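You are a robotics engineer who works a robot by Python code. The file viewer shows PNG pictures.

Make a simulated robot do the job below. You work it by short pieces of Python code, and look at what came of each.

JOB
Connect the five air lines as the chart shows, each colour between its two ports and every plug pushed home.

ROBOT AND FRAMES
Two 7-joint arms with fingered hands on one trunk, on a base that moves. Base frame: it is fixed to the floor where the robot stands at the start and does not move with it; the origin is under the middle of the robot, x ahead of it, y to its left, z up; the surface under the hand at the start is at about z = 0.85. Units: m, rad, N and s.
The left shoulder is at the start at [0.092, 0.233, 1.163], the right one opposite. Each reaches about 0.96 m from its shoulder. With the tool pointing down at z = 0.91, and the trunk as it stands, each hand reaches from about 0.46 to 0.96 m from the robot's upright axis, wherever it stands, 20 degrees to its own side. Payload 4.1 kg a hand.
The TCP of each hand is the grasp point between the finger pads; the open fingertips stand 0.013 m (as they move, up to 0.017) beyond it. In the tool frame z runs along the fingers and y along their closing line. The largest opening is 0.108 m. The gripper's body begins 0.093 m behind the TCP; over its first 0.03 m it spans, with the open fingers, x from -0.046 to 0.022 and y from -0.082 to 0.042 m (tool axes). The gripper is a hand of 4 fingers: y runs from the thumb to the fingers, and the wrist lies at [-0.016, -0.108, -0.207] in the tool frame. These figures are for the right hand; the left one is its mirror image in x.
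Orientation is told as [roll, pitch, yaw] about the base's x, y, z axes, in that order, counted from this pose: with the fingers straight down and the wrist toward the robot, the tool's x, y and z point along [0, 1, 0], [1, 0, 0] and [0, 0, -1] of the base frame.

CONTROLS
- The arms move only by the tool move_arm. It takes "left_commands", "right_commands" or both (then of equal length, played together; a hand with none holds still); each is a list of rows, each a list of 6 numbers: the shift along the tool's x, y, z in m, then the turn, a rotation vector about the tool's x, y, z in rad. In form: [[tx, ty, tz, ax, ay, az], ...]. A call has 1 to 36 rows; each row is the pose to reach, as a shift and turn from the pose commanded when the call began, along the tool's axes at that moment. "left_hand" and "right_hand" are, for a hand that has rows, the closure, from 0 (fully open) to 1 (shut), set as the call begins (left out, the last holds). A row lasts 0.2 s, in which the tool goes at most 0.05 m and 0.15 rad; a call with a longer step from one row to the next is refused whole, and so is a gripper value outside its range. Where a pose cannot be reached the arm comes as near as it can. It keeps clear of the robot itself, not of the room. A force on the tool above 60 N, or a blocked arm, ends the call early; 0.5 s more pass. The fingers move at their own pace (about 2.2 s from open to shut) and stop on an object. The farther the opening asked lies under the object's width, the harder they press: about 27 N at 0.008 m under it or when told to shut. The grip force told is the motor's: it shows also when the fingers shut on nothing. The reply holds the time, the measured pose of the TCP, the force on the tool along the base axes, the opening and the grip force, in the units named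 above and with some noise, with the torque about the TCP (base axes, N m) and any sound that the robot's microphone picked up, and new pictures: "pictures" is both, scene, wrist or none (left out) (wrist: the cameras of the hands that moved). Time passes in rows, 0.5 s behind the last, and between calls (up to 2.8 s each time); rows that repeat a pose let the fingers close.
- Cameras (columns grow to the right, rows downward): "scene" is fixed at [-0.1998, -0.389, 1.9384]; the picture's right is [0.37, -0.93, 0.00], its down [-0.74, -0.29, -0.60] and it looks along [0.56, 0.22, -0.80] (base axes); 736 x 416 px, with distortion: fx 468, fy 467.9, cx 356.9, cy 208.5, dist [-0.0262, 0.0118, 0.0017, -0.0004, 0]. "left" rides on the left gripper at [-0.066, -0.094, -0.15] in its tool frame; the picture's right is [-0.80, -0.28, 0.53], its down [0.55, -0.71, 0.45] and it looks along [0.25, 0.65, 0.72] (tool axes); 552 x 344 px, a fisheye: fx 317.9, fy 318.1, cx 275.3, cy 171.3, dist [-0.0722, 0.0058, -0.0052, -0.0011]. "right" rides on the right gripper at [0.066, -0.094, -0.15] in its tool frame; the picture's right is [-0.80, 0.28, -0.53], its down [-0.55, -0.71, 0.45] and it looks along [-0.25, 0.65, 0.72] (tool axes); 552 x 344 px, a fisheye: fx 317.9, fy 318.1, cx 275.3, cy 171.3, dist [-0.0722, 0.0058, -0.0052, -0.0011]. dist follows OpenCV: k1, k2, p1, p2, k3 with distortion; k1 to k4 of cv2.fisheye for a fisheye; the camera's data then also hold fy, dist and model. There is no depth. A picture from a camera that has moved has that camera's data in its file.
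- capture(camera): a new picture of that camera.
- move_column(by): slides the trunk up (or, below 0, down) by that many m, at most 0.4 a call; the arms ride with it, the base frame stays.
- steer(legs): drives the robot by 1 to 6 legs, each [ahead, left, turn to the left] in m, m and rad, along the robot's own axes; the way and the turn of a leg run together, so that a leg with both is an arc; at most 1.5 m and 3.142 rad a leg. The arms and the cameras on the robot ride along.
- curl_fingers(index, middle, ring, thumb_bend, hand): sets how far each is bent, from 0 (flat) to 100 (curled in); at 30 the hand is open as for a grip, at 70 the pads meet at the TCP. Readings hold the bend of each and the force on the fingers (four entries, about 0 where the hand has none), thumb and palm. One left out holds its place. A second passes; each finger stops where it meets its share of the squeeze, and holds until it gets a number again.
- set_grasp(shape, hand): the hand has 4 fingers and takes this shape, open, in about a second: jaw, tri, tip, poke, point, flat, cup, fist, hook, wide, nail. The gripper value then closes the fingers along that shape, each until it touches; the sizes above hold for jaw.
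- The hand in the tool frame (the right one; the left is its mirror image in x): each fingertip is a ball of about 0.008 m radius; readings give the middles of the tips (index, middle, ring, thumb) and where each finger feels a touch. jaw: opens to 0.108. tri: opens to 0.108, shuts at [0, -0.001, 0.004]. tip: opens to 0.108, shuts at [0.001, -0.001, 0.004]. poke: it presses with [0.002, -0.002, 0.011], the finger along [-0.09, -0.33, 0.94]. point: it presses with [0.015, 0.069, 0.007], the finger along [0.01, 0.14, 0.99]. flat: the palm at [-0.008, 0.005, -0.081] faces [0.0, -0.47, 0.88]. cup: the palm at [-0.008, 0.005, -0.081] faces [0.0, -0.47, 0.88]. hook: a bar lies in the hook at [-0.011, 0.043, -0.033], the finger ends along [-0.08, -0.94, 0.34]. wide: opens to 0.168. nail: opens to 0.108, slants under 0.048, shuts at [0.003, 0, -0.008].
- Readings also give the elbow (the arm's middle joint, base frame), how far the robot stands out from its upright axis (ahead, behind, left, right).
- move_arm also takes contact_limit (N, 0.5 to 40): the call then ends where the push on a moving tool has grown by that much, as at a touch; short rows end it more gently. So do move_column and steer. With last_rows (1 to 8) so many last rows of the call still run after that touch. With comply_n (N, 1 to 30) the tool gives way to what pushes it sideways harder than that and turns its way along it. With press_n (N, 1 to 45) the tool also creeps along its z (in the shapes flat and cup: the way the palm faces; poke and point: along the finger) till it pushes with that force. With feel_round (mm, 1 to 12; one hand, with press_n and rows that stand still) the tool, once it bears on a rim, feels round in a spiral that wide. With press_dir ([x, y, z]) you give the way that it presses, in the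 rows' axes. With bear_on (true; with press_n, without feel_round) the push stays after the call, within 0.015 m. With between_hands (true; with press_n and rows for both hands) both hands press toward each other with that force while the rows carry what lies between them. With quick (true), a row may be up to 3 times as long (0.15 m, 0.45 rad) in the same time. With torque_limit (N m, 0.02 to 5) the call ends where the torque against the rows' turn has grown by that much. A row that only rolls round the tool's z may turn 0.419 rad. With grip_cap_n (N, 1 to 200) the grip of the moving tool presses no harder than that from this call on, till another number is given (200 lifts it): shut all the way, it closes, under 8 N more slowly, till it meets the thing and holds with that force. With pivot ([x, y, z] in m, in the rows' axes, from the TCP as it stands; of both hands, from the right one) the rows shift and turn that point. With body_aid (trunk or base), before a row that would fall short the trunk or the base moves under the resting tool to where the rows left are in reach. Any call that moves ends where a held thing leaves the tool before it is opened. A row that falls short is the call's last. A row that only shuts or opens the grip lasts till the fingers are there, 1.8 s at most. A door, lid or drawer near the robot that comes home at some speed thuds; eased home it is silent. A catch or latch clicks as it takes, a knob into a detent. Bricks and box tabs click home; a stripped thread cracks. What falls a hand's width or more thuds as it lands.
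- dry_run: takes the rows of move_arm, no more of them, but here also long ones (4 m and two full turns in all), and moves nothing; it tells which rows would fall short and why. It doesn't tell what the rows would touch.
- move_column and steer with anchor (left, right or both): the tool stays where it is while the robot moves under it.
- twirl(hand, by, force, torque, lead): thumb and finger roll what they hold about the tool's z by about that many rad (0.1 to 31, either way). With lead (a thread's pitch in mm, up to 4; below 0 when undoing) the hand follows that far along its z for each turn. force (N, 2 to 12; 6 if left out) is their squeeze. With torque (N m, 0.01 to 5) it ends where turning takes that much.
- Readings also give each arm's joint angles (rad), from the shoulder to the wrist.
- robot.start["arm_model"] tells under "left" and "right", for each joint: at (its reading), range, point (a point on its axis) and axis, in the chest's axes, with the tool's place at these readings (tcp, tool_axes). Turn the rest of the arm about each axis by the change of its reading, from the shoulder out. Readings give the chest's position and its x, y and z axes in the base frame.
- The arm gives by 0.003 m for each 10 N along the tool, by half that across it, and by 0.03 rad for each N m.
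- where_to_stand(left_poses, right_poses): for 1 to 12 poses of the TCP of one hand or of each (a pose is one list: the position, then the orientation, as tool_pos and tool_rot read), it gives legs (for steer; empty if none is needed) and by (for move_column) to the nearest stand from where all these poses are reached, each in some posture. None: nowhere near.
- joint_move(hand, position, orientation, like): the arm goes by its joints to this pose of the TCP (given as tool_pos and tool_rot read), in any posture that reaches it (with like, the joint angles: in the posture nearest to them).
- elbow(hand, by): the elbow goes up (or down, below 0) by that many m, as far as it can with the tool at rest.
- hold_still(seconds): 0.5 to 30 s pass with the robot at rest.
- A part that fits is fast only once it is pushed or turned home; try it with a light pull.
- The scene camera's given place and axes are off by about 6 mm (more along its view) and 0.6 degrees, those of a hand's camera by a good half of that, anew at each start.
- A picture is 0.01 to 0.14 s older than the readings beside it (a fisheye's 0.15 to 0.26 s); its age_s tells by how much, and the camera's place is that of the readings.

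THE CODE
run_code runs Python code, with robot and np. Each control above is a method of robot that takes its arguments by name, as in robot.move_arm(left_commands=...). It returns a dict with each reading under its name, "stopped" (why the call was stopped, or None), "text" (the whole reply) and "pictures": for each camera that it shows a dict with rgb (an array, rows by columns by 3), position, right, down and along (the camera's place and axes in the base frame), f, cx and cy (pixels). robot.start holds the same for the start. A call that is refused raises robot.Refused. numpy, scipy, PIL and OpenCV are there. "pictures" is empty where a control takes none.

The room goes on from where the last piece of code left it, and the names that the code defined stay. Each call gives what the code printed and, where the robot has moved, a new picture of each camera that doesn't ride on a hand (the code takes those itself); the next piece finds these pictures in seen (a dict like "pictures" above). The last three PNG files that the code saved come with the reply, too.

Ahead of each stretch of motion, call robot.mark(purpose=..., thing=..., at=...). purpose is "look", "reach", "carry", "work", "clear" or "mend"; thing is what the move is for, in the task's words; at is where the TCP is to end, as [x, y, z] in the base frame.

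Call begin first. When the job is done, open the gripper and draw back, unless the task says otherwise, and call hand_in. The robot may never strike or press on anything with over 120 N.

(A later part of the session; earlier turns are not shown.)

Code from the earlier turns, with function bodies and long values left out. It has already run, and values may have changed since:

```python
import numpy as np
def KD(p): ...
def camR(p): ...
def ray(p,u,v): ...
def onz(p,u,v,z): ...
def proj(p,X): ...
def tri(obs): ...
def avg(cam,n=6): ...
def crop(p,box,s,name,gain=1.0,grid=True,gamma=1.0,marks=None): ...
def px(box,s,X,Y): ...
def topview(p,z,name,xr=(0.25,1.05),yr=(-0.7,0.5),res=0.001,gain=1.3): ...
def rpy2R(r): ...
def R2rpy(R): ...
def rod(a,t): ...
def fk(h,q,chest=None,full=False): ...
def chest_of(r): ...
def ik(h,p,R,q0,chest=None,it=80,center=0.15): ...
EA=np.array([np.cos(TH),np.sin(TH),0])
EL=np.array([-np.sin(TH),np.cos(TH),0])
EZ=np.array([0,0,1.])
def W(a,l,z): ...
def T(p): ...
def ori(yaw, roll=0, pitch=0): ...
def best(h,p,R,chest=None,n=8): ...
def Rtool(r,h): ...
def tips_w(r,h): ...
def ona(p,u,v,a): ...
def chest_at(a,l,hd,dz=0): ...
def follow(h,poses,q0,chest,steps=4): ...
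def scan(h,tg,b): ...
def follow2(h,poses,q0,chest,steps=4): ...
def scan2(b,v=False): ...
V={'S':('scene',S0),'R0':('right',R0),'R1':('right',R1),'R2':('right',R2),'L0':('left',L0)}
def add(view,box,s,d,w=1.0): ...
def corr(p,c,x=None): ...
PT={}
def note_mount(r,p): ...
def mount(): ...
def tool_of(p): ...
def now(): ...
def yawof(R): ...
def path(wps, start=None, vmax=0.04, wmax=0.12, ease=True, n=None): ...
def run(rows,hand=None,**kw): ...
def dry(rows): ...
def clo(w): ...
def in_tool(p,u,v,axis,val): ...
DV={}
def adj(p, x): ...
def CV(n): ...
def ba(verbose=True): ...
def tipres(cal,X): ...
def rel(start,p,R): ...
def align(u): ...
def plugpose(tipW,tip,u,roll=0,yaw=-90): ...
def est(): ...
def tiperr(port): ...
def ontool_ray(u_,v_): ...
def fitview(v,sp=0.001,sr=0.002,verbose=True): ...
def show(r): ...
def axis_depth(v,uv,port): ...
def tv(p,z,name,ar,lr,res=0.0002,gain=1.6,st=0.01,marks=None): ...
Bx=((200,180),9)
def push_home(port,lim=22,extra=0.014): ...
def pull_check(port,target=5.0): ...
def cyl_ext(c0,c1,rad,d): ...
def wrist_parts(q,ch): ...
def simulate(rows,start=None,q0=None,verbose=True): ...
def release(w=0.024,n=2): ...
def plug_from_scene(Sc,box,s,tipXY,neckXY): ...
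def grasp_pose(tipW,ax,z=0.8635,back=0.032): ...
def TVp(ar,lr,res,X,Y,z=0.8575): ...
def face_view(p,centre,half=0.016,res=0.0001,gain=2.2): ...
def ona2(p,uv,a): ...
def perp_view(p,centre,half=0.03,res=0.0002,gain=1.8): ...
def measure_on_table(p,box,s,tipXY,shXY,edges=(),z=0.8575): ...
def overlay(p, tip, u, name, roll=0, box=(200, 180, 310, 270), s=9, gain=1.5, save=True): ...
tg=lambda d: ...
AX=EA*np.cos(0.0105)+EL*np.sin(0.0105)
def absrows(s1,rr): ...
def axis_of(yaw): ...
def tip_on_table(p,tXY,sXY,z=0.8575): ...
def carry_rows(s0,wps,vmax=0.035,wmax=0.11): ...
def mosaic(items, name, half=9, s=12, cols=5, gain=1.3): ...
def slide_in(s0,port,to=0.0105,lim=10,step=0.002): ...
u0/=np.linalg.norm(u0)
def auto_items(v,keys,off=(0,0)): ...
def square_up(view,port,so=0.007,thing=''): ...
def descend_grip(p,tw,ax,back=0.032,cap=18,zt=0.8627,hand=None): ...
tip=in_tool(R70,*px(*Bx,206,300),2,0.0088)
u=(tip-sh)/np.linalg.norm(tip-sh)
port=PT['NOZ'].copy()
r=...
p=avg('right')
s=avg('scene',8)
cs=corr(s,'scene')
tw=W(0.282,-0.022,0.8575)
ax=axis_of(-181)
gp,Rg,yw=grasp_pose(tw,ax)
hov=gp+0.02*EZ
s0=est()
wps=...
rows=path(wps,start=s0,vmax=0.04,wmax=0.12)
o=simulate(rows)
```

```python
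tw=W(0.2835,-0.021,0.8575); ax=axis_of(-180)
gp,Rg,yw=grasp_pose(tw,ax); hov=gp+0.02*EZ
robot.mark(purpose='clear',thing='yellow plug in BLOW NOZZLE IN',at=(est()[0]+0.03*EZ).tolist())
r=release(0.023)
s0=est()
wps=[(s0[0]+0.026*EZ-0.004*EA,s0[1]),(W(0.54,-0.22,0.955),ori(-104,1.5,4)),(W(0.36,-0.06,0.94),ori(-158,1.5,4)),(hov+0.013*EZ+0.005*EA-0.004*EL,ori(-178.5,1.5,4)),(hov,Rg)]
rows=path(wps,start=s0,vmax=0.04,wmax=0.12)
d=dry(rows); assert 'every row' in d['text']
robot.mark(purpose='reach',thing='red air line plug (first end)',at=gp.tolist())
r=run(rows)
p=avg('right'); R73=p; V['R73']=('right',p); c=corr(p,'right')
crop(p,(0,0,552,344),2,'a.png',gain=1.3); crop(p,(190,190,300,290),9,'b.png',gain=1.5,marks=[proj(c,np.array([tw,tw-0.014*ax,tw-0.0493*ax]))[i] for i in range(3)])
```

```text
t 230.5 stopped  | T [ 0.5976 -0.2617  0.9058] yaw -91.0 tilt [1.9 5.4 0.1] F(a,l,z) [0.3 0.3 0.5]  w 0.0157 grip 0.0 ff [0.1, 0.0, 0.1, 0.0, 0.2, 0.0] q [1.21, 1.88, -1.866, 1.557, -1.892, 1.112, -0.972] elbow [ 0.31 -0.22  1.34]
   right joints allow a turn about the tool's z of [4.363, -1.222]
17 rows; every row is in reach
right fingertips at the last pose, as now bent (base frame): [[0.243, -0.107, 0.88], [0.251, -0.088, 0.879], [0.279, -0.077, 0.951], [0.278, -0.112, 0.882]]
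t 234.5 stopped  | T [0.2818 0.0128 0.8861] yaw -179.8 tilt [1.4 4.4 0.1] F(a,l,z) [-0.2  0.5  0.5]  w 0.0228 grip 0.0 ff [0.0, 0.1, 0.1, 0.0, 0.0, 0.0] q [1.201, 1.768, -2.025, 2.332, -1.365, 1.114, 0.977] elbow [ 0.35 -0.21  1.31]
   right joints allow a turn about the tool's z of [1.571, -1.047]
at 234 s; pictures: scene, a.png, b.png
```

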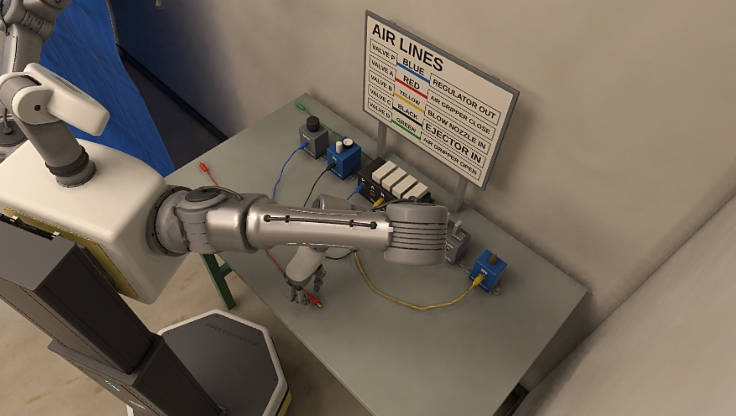

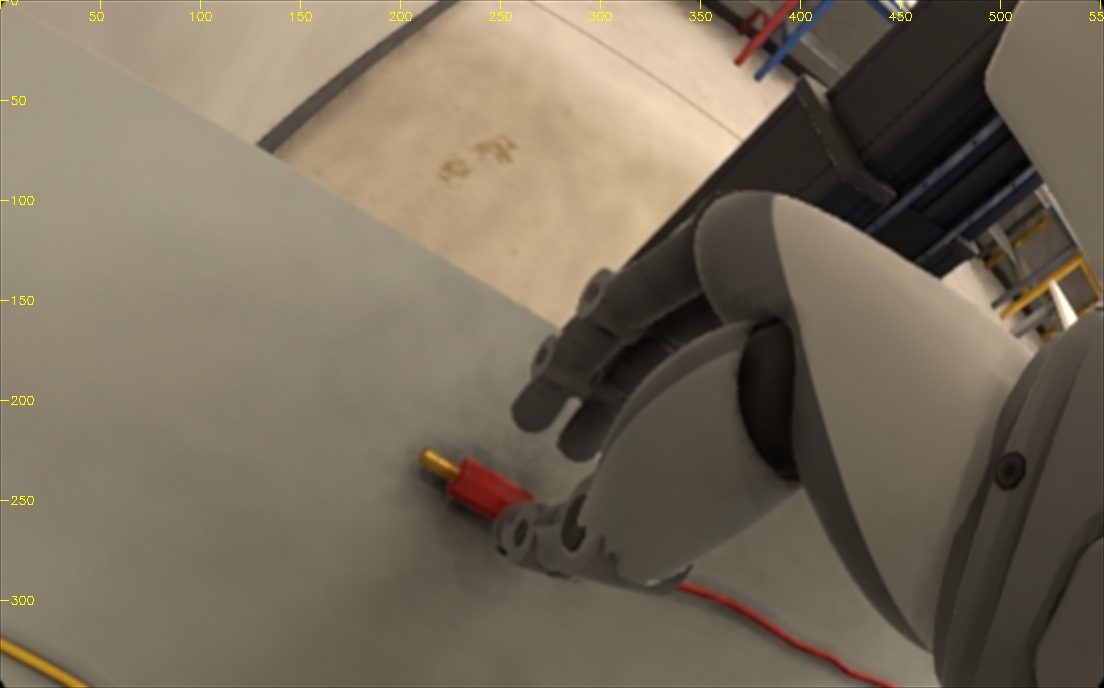

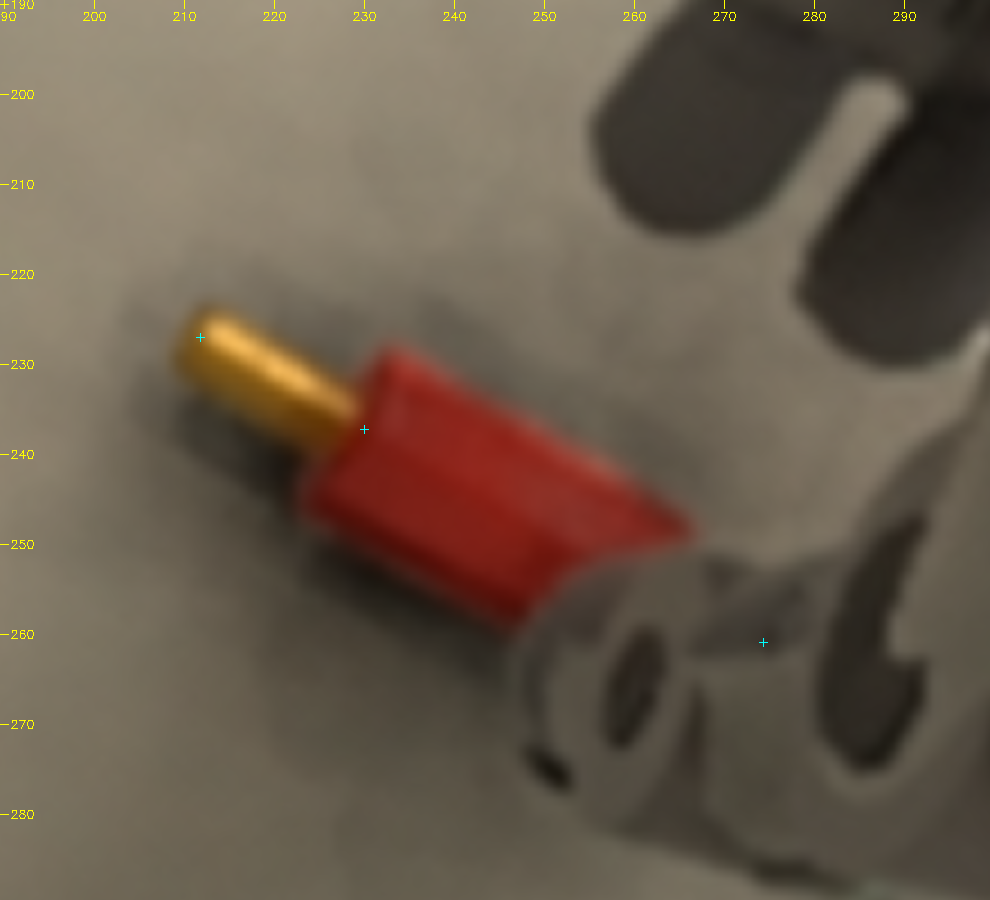

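```python
tw,ax=measure_on_table(R73,(190,190),9,(190,335),(348,428),edges=[((395,340),(660,497)),((300,512),(510,633))])
print(T(tw))
r=descend_grip(R73,tw,ax)
p=avg('right'); R74=p; crop(p,(200,180,310,270),9,'b.png',gain=1.8)
```

```text
stem 0.0136 yaws [np.float64(178.8), np.float64(177.9), np.float64(178.0)]
[ 0.2838 -0.0217  0.8575]
grasp [0.2842 0.0107 0.8635] -181.90658974836438 shift [  3.701   -0.4418 -21.7586]
t 235.6 stopped  | T [0.2869 0.0111 0.8631] yaw 177.8 tilt [1.5 3.8 0. ] F(a,l,z) [-0.8  0.2  3.2]  w 0.0229 grip 0.1 ff [0.1, 3.5, 0.0, 0.0, 0.0, 0.0] q [1.15, 1.733, -2.035, 2.276, -1.36, 1.042, 0.958] elbow [ 0.36 -0.21  1.3 ]
   right_touch [None, [-0.0134, 0.0158, 0.0129], None, None]
   right joints allow a turn about the tool's z of [1.396, -1.396]
t 237.1 stopped  | T [0.286  0.0118 0.8637] yaw 177.9 tilt [1.7 3.7 0.1] F(a,l,z) [-0.5  0.1  1. ] ('mean', array([-0.81,  0.2 ,  2.32])) w 0.0104 grip 17.8 ff [9.2, 7.8, 0.0, 0.0, 16.7, 0.1] q [1.152, 1.735, -2.035, 2.278, -1.361, 1.042, 0.96] elbow [ 0.36 -0.21  1.3 ]
   right_touch [[0.0091, 0.0078, 0.0046], [-0.0083, 0.0093, 0.0036], None, [0.0014, -0.0053, 0.0032]]
   right joints allow a turn about the tool's z of [1.396, -1.396]
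[[0.0098, 0.0131, 0.0031], [-0.01, 0.0125, 0.003], [-0.0264, -0.0065, -0.0646], [0.0011, -0.0109, 0.0028]]
at 237 s; pictures: scene, b.png
```

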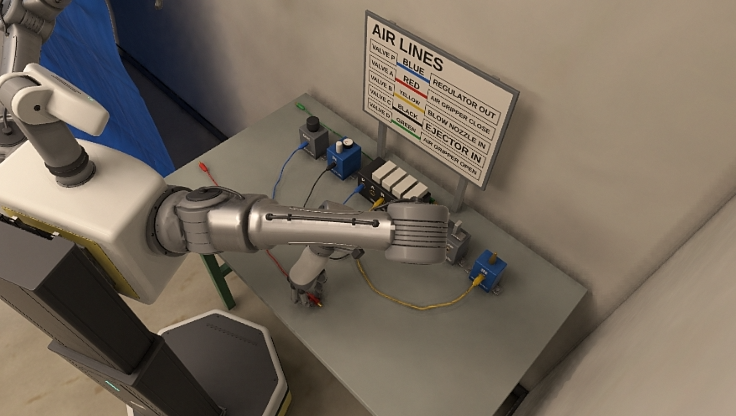

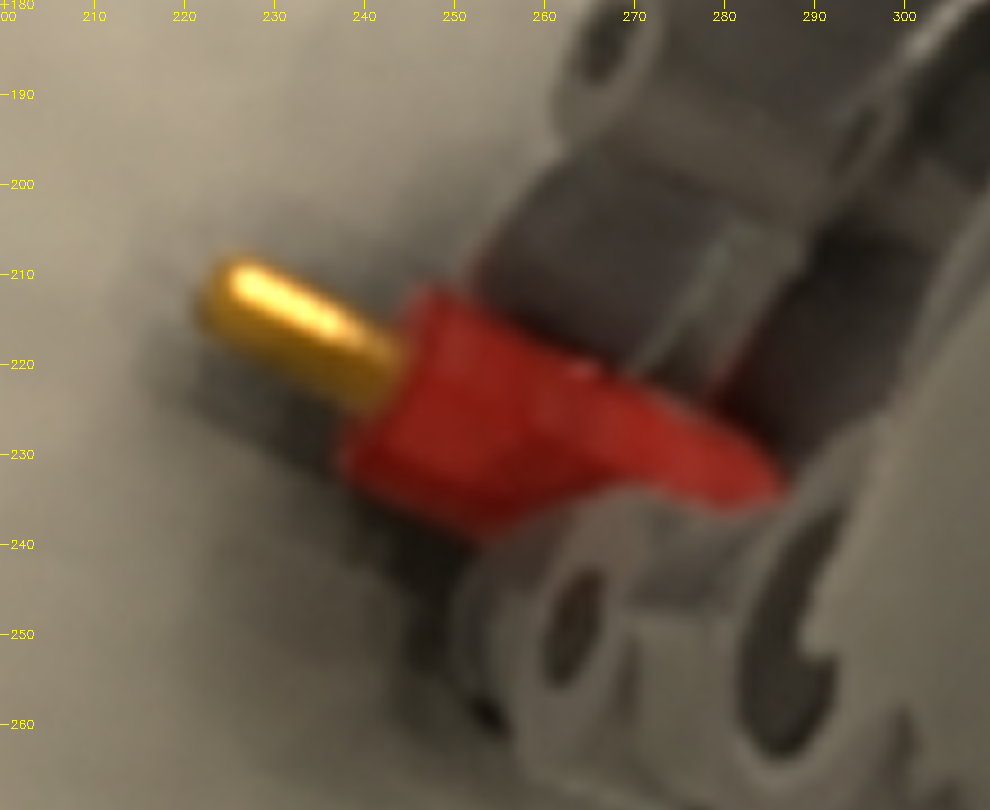

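```python
tip,u=tip_on_table(R74,(213,286),(388,377))
port=PT['CLOSE'].copy(); s0=est()
pe,Re=plugpose(port-0.055*EA,tip+[0,-0.001,0.001],u0,roll=1.5,yaw=-77)
wps=[(s0[0]+0.022*EZ-0.003*EL,ori(-180.5,1.5,4)),(W(0.33,-0.10,0.965),ori(-152,1.5,4)),(W(0.44,-0.165,0.975),ori(-105,1.5,4)),(W(0.512,-0.16,0.935),ori(-81,1.5,4)),(pe,Re)]
rows=carry_rows(s0,wps); o=simulate(rows); d=dry(rows)
assert 'every row' in d['text']
robot.mark(purpose='carry',thing='red air line plug to AIR GRIPPER CLOSE',at=pe.tolist())
r=run(rows); print(r['right_fingertips'])
p=avg('right'); R75=p; V['R75']=('right',p); c=corr(p,'right')
crop(p,(0,0,552,344),2,'a.png',gain=1.5,marks=[proj(c,PT[k][None])[0] for k in ('OPEN','CLOSE','NOZ','gBFL','nBFL','vBFR')]); overlay(p,tip,u,'b.png',gain=1.5)
```

```text
tip [ 0.0322 -0.0003  0.0079] sh [0.0187 0.0004 0.007 ] len 0.013539359919727396 u [ 0.9966 -0.0475  0.0677] dz 0.0003143976472717025
max a of wrist 0.585 (last 0.585), min margin 0.17, max err 0.0000, elbow min l -0.24, last q [ 0.89  1.95 -1.47  2.   -2.07  1.22 -0.81] fe [ 0.5251 -0.0945  1.1473]
23 rows; every row is in reach
right fingertips at the last pose, as now bent (base frame): [[0.427, -0.375, 0.905], [0.407, -0.371, 0.904], [0.389, -0.349, 0.972], [0.423, -0.35, 0.906]]
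t 242.4 stopped  | T [ 0.5282 -0.1586  0.9108] yaw -77.8 tilt [1.5 4.8 0.1] F(a,l,z) [0.6 0.5 0.1]  w 0.0104 grip 18.3 ff [8.5, 7.2, 0.0, 0.1, 15.4, 0.1] q [1.203, 1.962, -1.792, 2.018, -2.105, 1.23, -0.801] elbow [ 0.29 -0.23  1.35]
   right_touch [[0.0085, 0.0082, 0.0044], [-0.0074, 0.0079, 0.0025], None, [0.0011, -0.0067, 0.0027]]
   right joints allow a turn about the tool's z of [4.538, -3.142]
[[0.0092, 0.0132, 0.0045], [-0.01, 0.0125, 0.003], [-0.0283, -0.0043, -0.0715], [0.0011, -0.0109, 0.0028]]
at 242 s; pictures: scene, a.png, b.png
```

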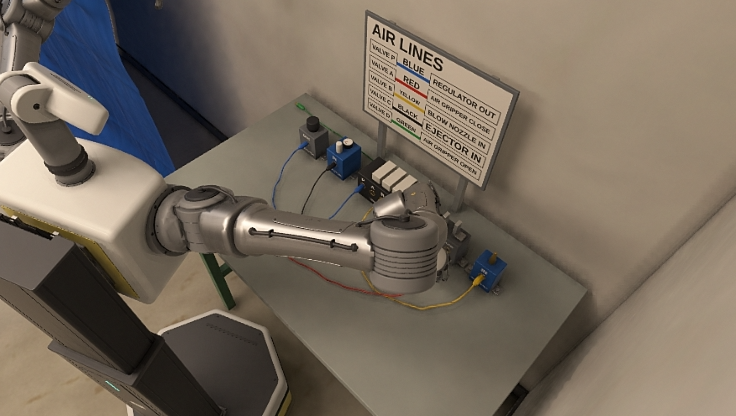

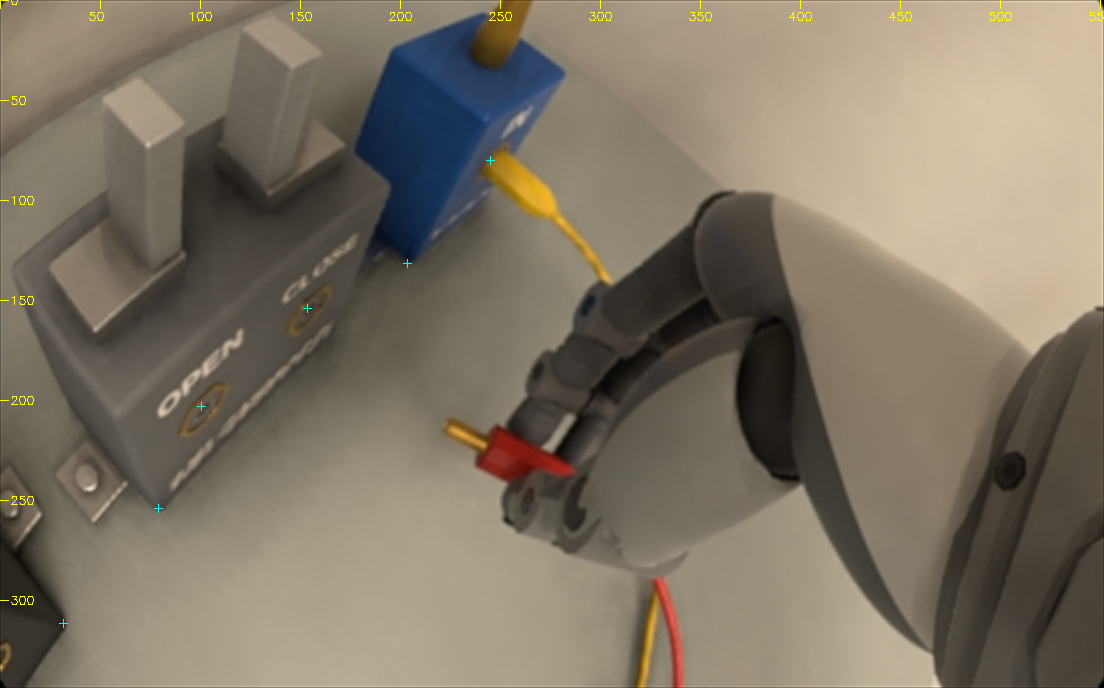

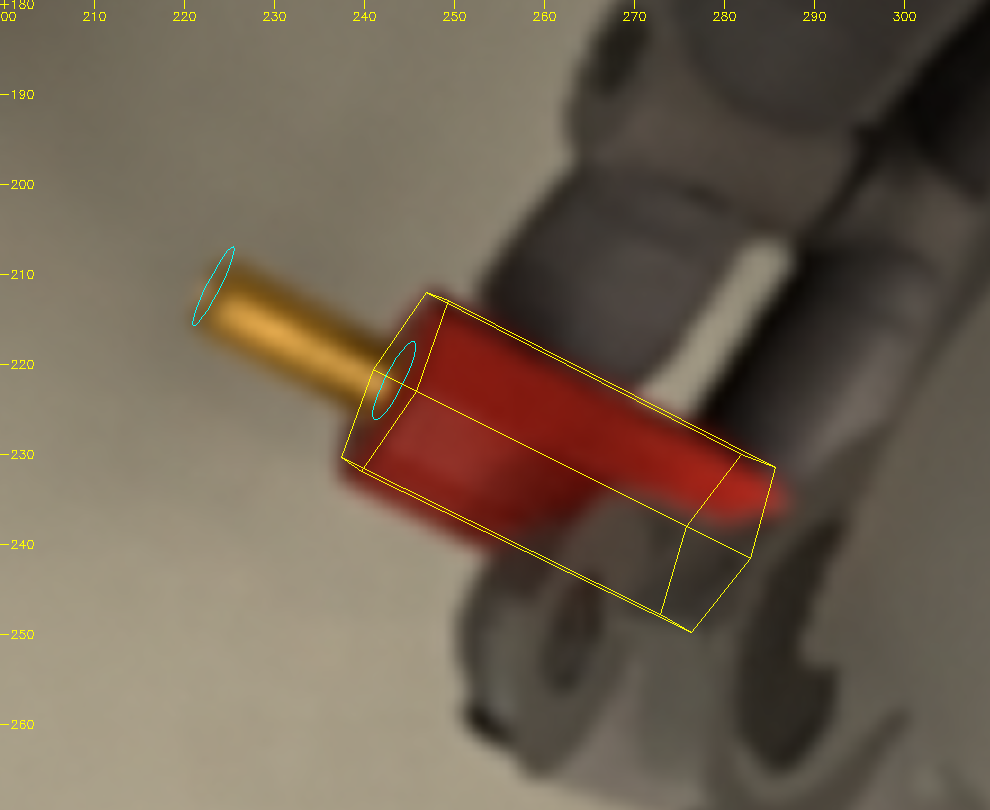

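```python
it=[('R75','CLOSE',(154,155)),('R75','OPEN',(101.5,204.5))]
put1=mosaic(it,'a.png',half=18,s=10,cols=2,gain=2.2)
it2=auto_items('R75',['gBFL','nBFL','nTFL','nTFR','nTBL','vBFR'])+[('R75','bolt7',(43,239)),('R75','b7a',(46,261)),('R75','b7b',(27,236)),('R75','b8a',(21,257)),('R75','j1FL',(74,72)),('R75','j1FR',(92,62)),('R75','j1BR',(70,39)),('R75','j2FL',(146,34)),('R75','j2FR',(160,26)),('R75','s1FL',(48,166)),('R75','s1BL',(25,133)),('R75','gTFL',(57,205)),('R75','gTFR',(195,93)),('R75','gTBL',(7,133))]
put2=mosaic(it2,'b.png',gain=1.9)
```

```text
at 242 s; pictures: a.png, b.png
```

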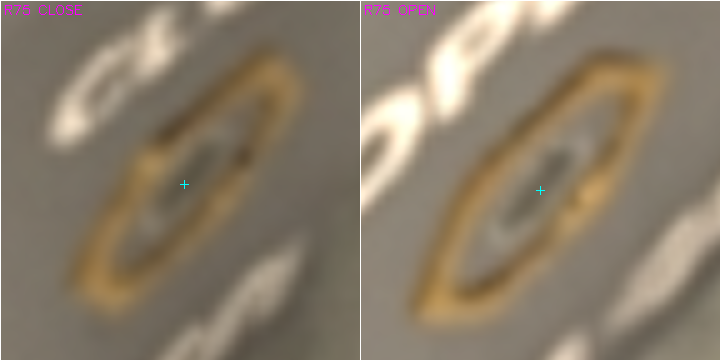

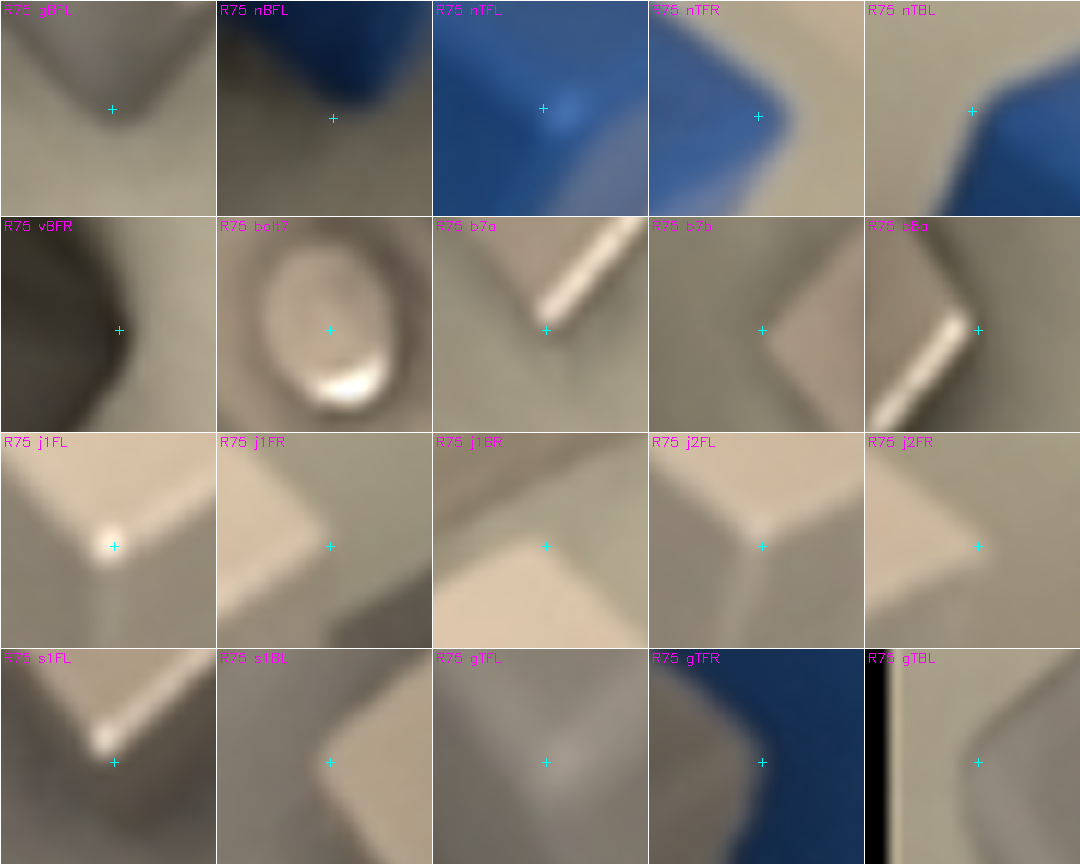

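```python
put1([(186,181),(540,188)],1.0)
put2([(121,132),(358,114),(562,112),(772,118),(992,106),(138,340),(328,322),(548,335),(760,342),(975,325),(108,543),(315,537),(530,546),(760,527),(975,550),(103,740),(330,765),(548,762),(742,762),(995,768)],0.7)
ba(False)
for k in ['OPEN','CLOSE','NOZ','gBFL']: print(k,T(PT[k]))
print(T(DV['R75'][:3])*1000)
tip=in_tool(R75,*px(*Bx,213,293),2,0.0087); sh=in_tool(R75,*px(*Bx,388,385),2,0.0076); print(tip,sh)
u=(tip-sh)/np.linalg.norm(tip-sh); print(u)
port=PT['CLOSE'].copy()
r=square_up('R75',port,thing='red air line plug to AIR GRIPPER CLOSE')
p=avg('right'); R76=p; V['R76']=('right',p); c=corr(p,'right')
overlay(p,tip,u,'a.png',box=(170,170,290,280),s=8,gain=1.6)
crop(p,(0,0,552,344),2,'c.png',gain=1.5)
```

```text
OPEN [ 0.6154 -0.102   0.9022]
CLOSE [ 0.6161 -0.1503  0.9021]
NOZ [ 0.617  -0.2609  0.9028]
gBFL [ 0.6165 -0.075   0.8521]
[ 0.8756  0.2999 -0.1901]
[ 0.0318 -0.0003  0.0087] [0.0183 0.0002 0.0076]
[ 0.9961 -0.0336  0.081 ]
max a of wrist 0.652 (last 0.652), min margin 0.52, max err 0.0000, elbow min l -0.23, last q [ 1.15  1.81 -1.68  1.81 -1.95  1.36 -0.71] fe [ 0.5919 -0.0828  1.1448]
t 244.2 stopped  | T [ 0.5785 -0.1514  0.9075] yaw -91.4 tilt [1.6 4.8 0.1] F(a,l,z) [ 0.  -0.1  0.5]  w 0.0104 grip 18.0 ff [8.3, 7.2, 0.0, 0.1, 15.0, 0.0] q [1.213, 1.808, -1.752, 1.803, -1.948, 1.339, -0.705] elbow [ 0.34 -0.21  1.33]
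   right_touch [[0.0091, 0.008, 0.0043], [-0.0086, 0.0084, 0.002], None, [-0.0002, -0.007, 0.0028]]
   right joints allow a turn about the tool's z of [4.014, -1.571]
[-5.7 -1.  -1.1]
[[0.0092, 0.0132, 0.0045], [-0.01, 0.0125, 0.003], [-0.0283, -0.0043, -0.0715], [0.0011, -0.0109, 0.0028]]
at 244 s; pictures: scene, a.png, c.png
```

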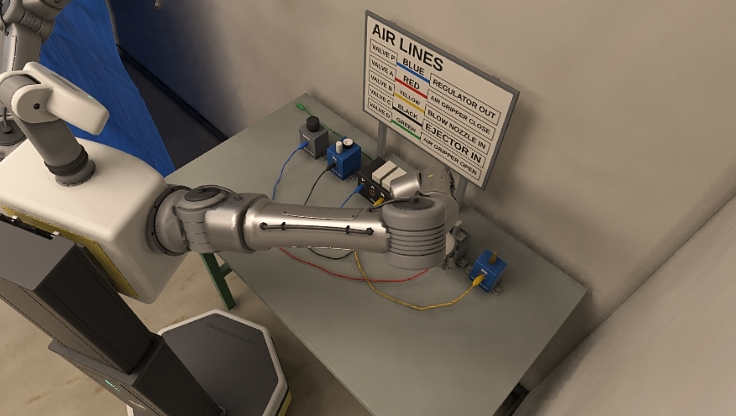

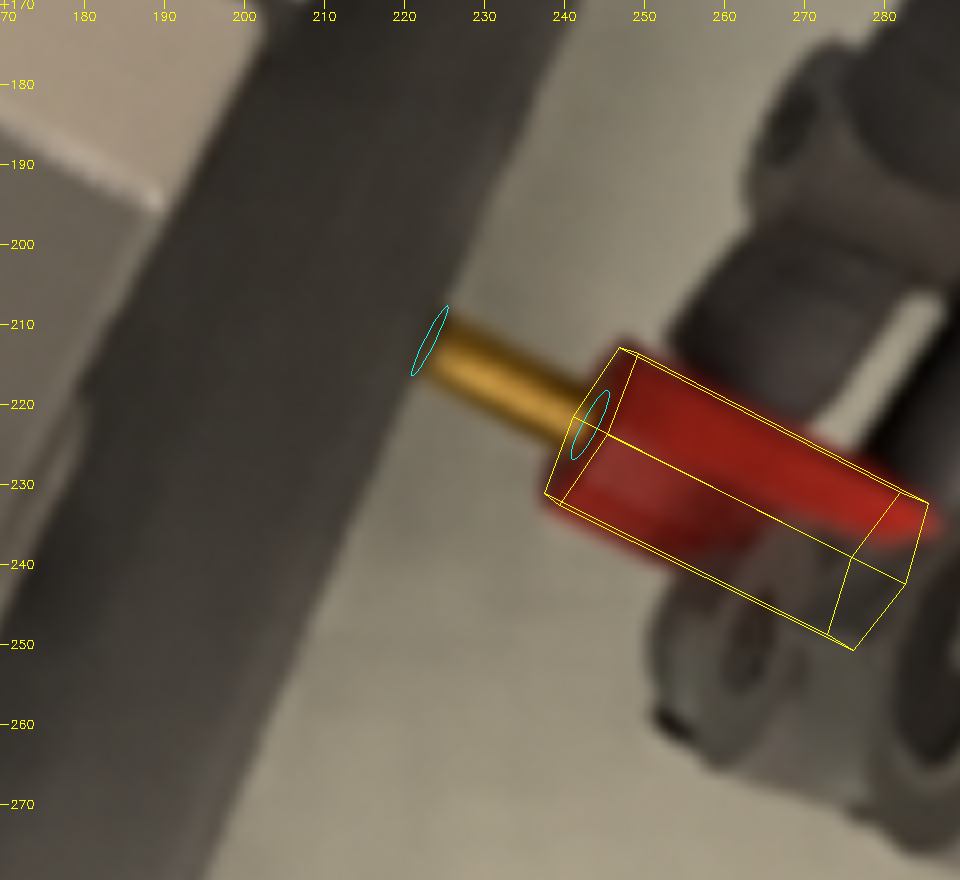

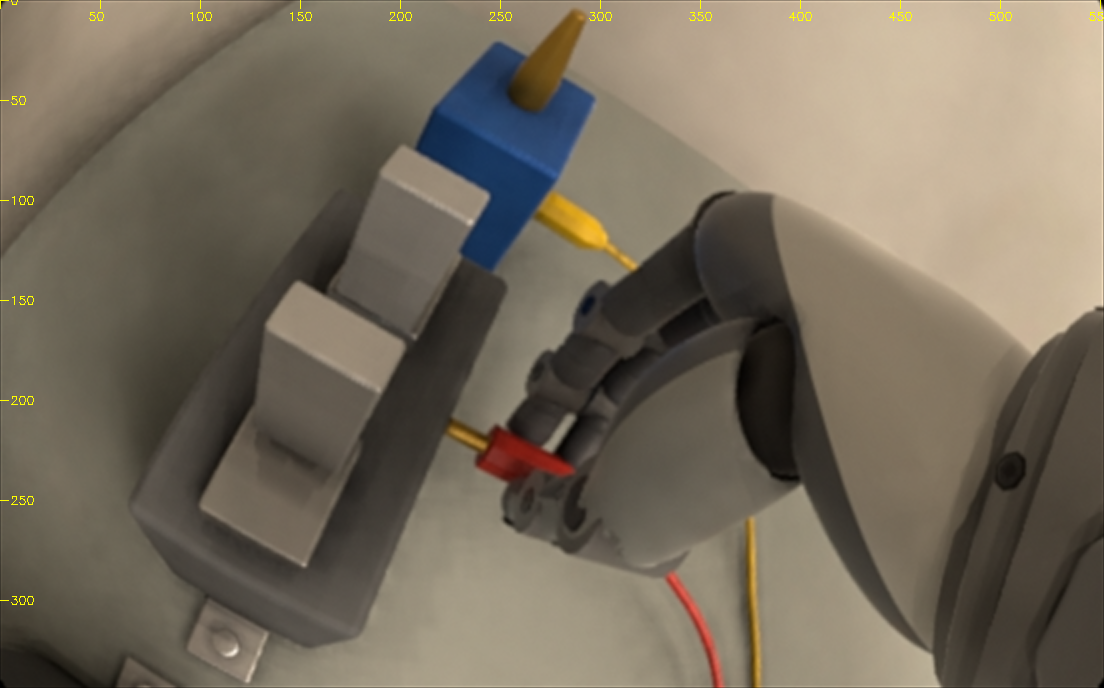

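```python
it2=[('R76',k,v) for k,v in dict(gBFL=(157,323),nTFL=(277,88),nTFR=(296,49),nTBL=(218,53),ntip=(289,7),bolt7=(112,322),b7a=(124,341),b7b=(94,323),j1FL=(189,194),j1FR=(202,172),j1BR=(149,141),j2FL=(234,111),j2FR=(244,97),s1FL=(152,282),s1BL=(101,253),gTFL=(176,315),gTFR=(252,142),gTBL=(67,253)).items()]
put2=mosaic(it2,'b.png',gain=1.9)
```

```text
at 244 s; pictures: b.png
```

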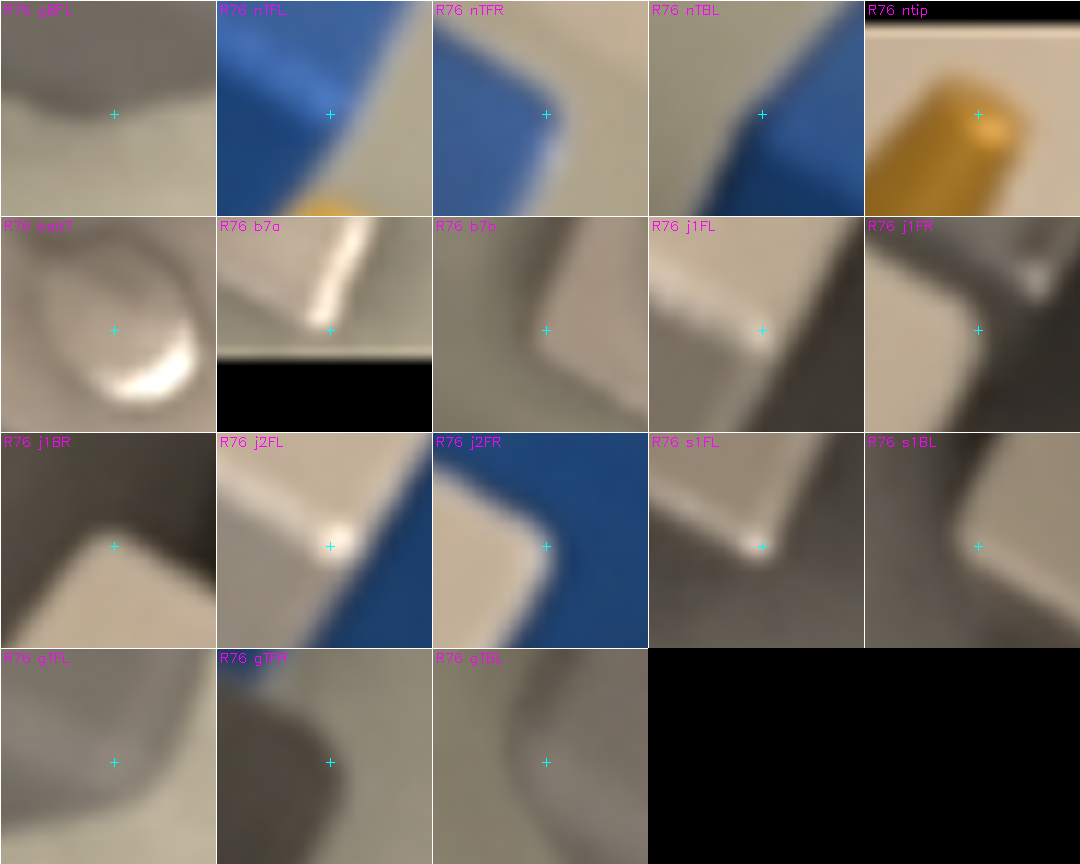

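```python
put2([(90,126),(328,103),(545,115),(757,120),(976,106),(118,320),(322,337),(528,350),(758,333),(968,325),(112,542),(333,541),(538,548),(757,545),(970,540),(115,765),(312,765),(548,750)],0.7)
ba(False)
for k in ['CLOSE','OPEN','j1FL','j1FR','j2FL','s1FL','gTFL','gTFR']: print(k,T(PT[k]))
print(T(DV['R75'][:3])*1000,T(DV['R76'][:3])*1000)
s0=tool_of(adj(R76,DV['R76'])); port=PT['CLOSE'].copy()
print(T(s0[0]+s0[1]@tip-port)*1000, tiperr(port))
```

```text
CLOSE [ 0.6159 -0.1502  0.9023]
OPEN [ 0.6153 -0.1021  0.9022]
j1FL [ 0.634  -0.1023  0.9903]
j1FR [ 0.634  -0.1108  0.9905]
j2FL [ 0.6346 -0.1405  0.9901]
s1FL [ 0.6318 -0.0822  0.9502]
gTFL [ 0.6173 -0.0755  0.9416]
gTFR [ 0.6182 -0.1769  0.9397]
[ 0.7821  0.1216 -0.3676] [ 0.515  -0.0195  0.6074]
[-5.395  -0.7273 -1.0897] [-5.5 -1.1 -1.2]
at 244 s; pictures: none, as the robot has not moved
```

```python
robot.mark(purpose='work',thing='push red plug into AIR GRIPPER CLOSE',at=(port+0.015*AX-s0[1]@tip).tolist())
r=slide_in(s0,port)
p=avg('right'); overlay(p,tip,u,'b.png',box=(170,170,310,290),s=7,gain=1.7)
```

```text
t 246.4 stopped  | T [ 0.5911 -0.1491  0.9078] yaw -91.5 tilt [1.5 4.8 0.1] F(a,l,z) [-6.9 -1.4  0.4]  w 0.0106 grip 18.2 ff [9.3, 7.3, 0.0, 0.0, 14.9, 0.0] q [1.316, 1.777, -1.855, 1.752, -1.925, 1.332, -0.728] elbow [ 0.35 -0.2   1.33]
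   right_touch [[0.0105, 0.0093, 0.0037], [-0.008, 0.0074, 0.003], None, [0.0014, -0.0062, 0.0034]]
   right joints allow a turn about the tool's z of [4.014, -1.571]
tip [ 7.7  1.1 -1. ] [[0.0098, 0.0136, 0.0043], [-0.01, 0.0125, 0.003], [-0.0283, -0.0043, -0.0715], [0.0011, -0.0109, 0.0028]]
at 246 s; pictures: scene, b.png
```

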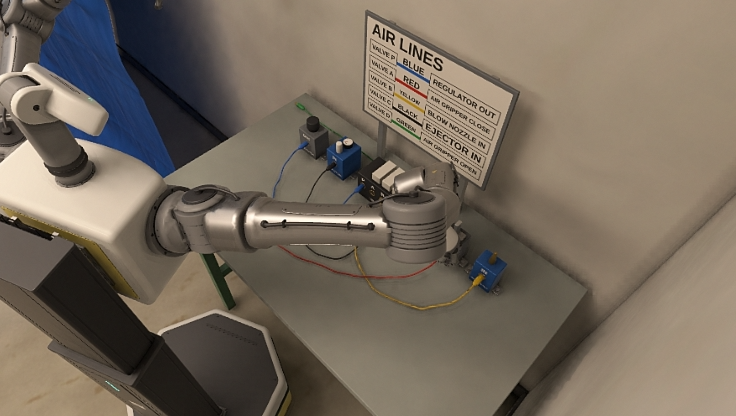

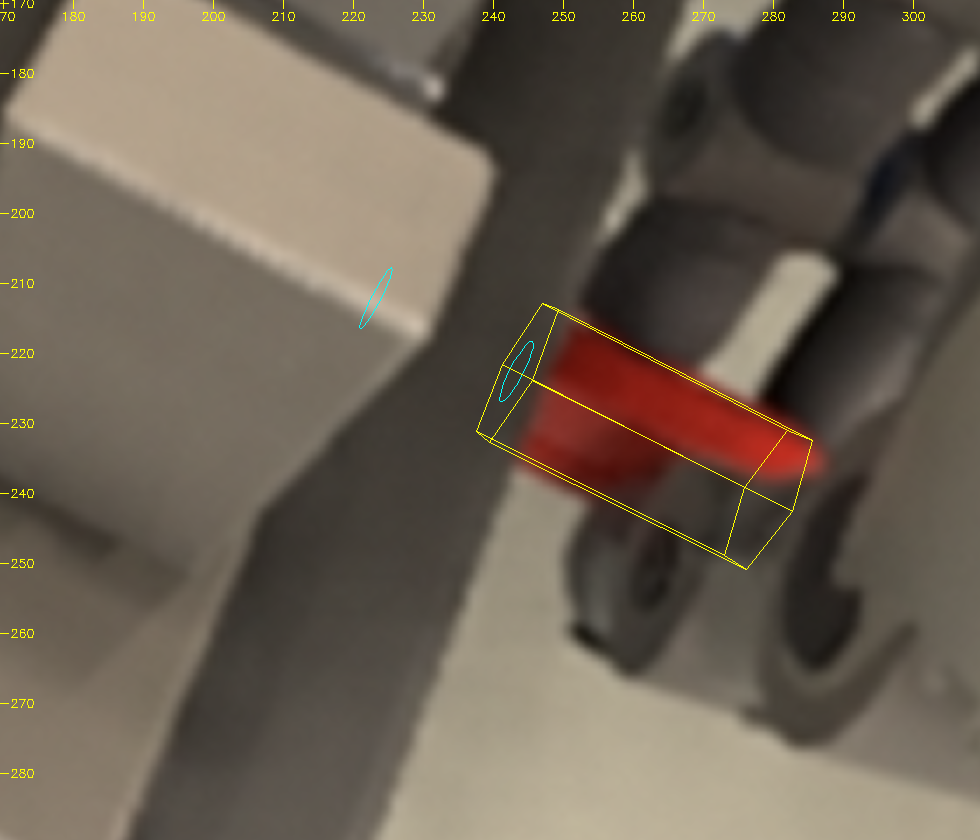

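```python
r=push_home(port,extra=0.0145); print(r['right_fingertips'])
if r.get('heard')=='snap':
    robot.mark(purpose='work',thing='light pull on red plug in AIR GRIPPER CLOSE',at=(est()[0]-0.003*EA).tolist())
    r=pull_check(port,6)
p=avg('right'); crop(p,(0,0,552,344),2,'c.png',gain=1.5)
s=avg('scene',8); cs=corr(s,'scene')
tv(cs,0.8575,'a.png',(0.18,0.80),(-0.35,0.68),res=0.0009,st=0.05,gain=1.4)
pl=avg('left'); crop(pl,(0,0,552,344),2,'b.png',gain=1.3)
```

```text
t 248.7 stopped  | T [ 0.5974 -0.1508  0.9068] yaw -91.8 tilt [1.5 4.2 0.1] F(a,l,z) [-25.5   2.1   2.7]  w 0.0082 grip 26.1 ff [12.3, 15.0, 0.0, 0.0, 27.0, 0.1] q [1.309, 1.756, -1.85, 1.707, -1.908, 1.33, -0.754] elbow [ 0.36 -0.2   1.32]
   right_touch [[0.0101, 0.0075, 0.0041], [-0.0071, 0.0083, 0.0026], None, [0.0007, -0.0059, 0.0036]]
   right joints allow a turn about the tool's z of [4.014, -1.571]
   heard snap
tip [13.1 -0.6 -1.8] heard snap
[[0.0105, 0.0118, 0.0037], [-0.0082, 0.0127, 0.0028], [-0.0283, -0.0043, -0.0715], [0.0011, -0.0109, 0.0028]]
t 250.4 stopped  | T [ 0.5964 -0.1496  0.907 ] yaw -91.5 tilt [1.5 4.9 0.1] F(a,l,z) [ 4.5 -0.7  0.8] ('mean', array([ 3.47, -1.28,  1.54])) w 0.0082 grip 25.9 ff [13.1, 13.6, 0.1, 0.0, 24.3, 0.1] q [1.307, 1.777, -1.845, 1.747, -1.929, 1.33, -0.726] elbow [ 0.35 -0.2   1.32]
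   right_touch [[0.0104, 0.0074, 0.0044], [-0.0063, 0.0092, 0.0044], None, [0.0014, -0.0053, 0.0026]]
   right joints allow a turn about the tool's z of [4.014, -1.571]
tip [12.7  0.6 -1.4]
at 250 s; pictures: scene, c.png, a.png, b.png
```

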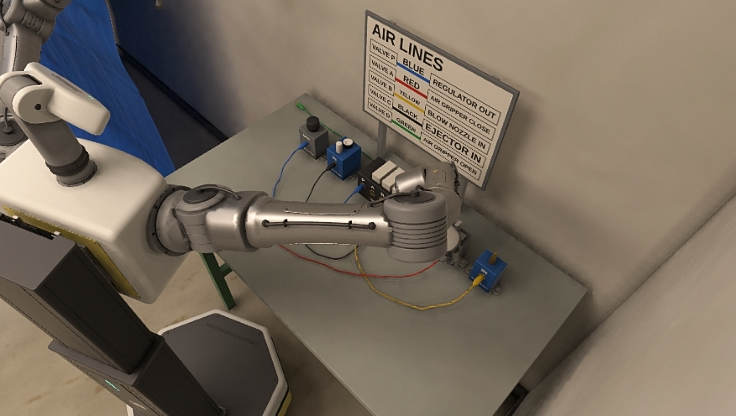

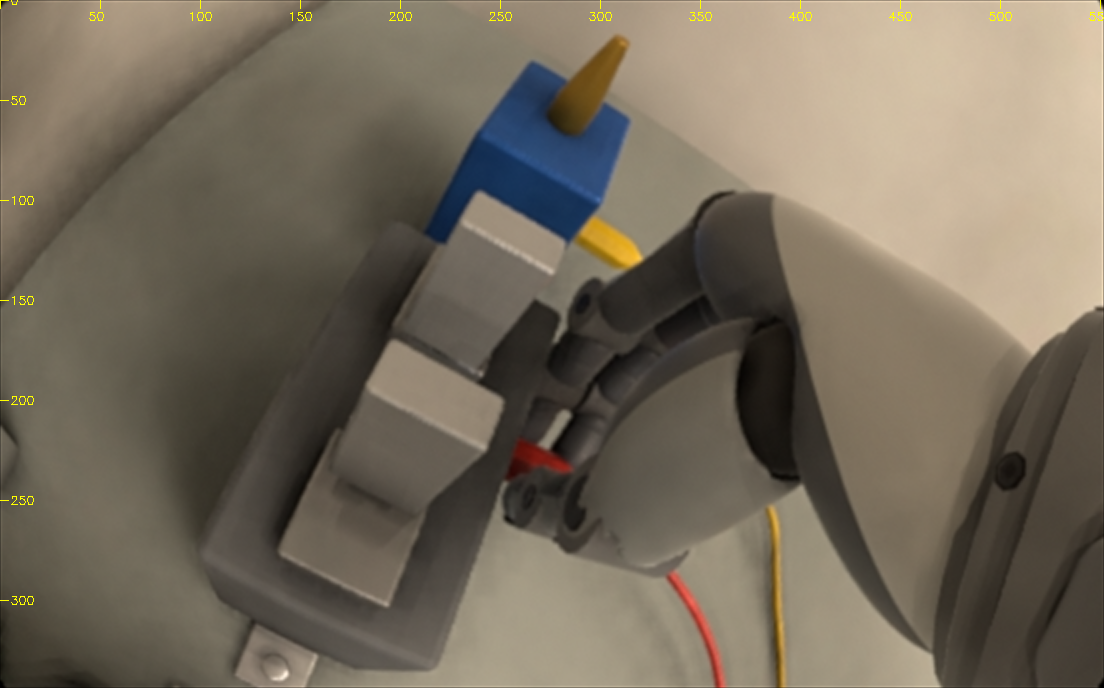

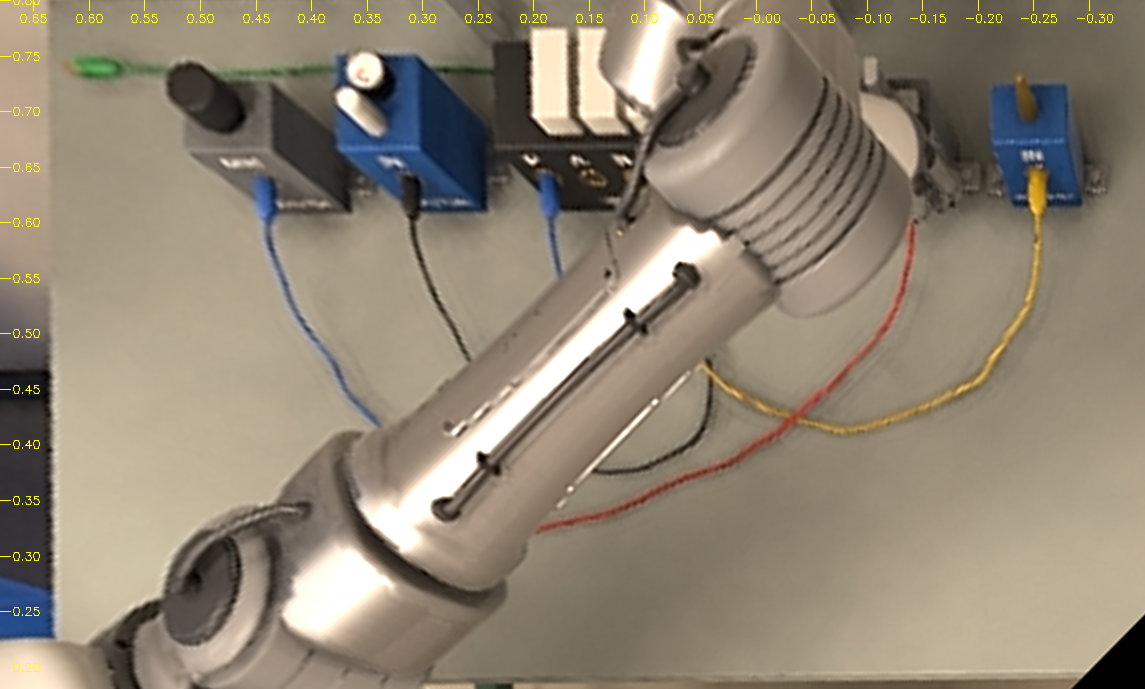

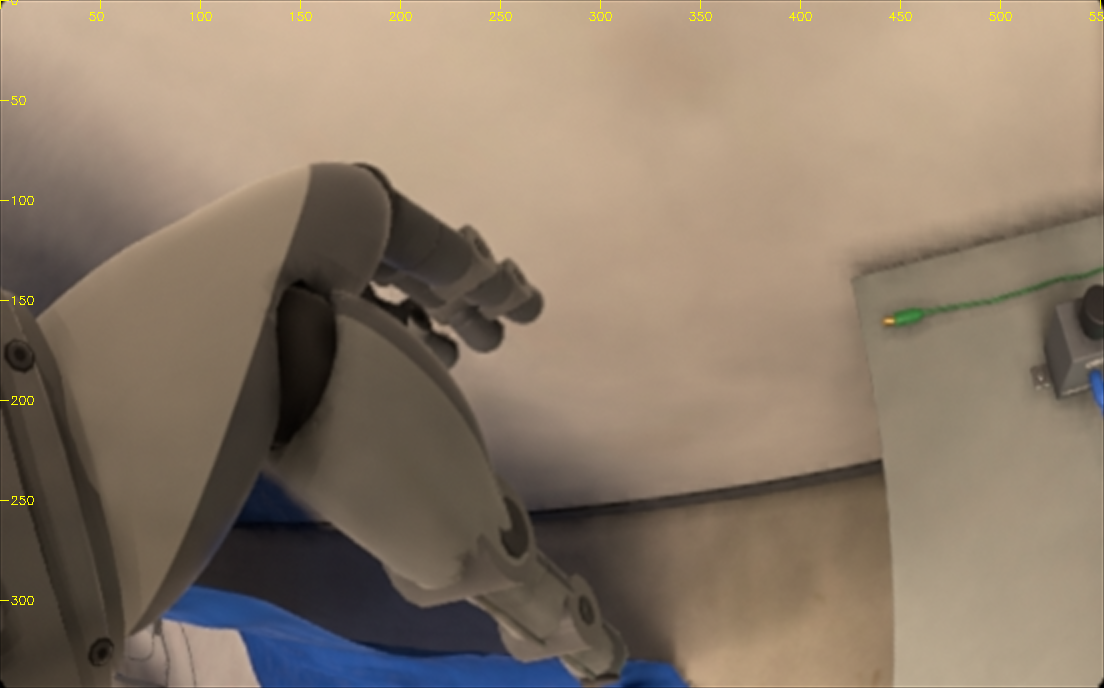

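```python
R77=p; V['R77']=('right',p)
it2=auto_items('R77',['j1FL','j1FR','j1BR','j2FL','j2FR','s1FL','s1BL','nTFL','nTFR','bolt7'])
put2=mosaic(it2,'b.png',gain=1.9)
overlay(p,tip,u,'a.png',box=(230,190,310,270),s=11,gain=1.9)
overlay(R76,tip,u,'c.png',box=(230,190,310,270),s=11,gain=1.9)
```

```text
at 250 s; pictures: b.png, a.png, c.png
```

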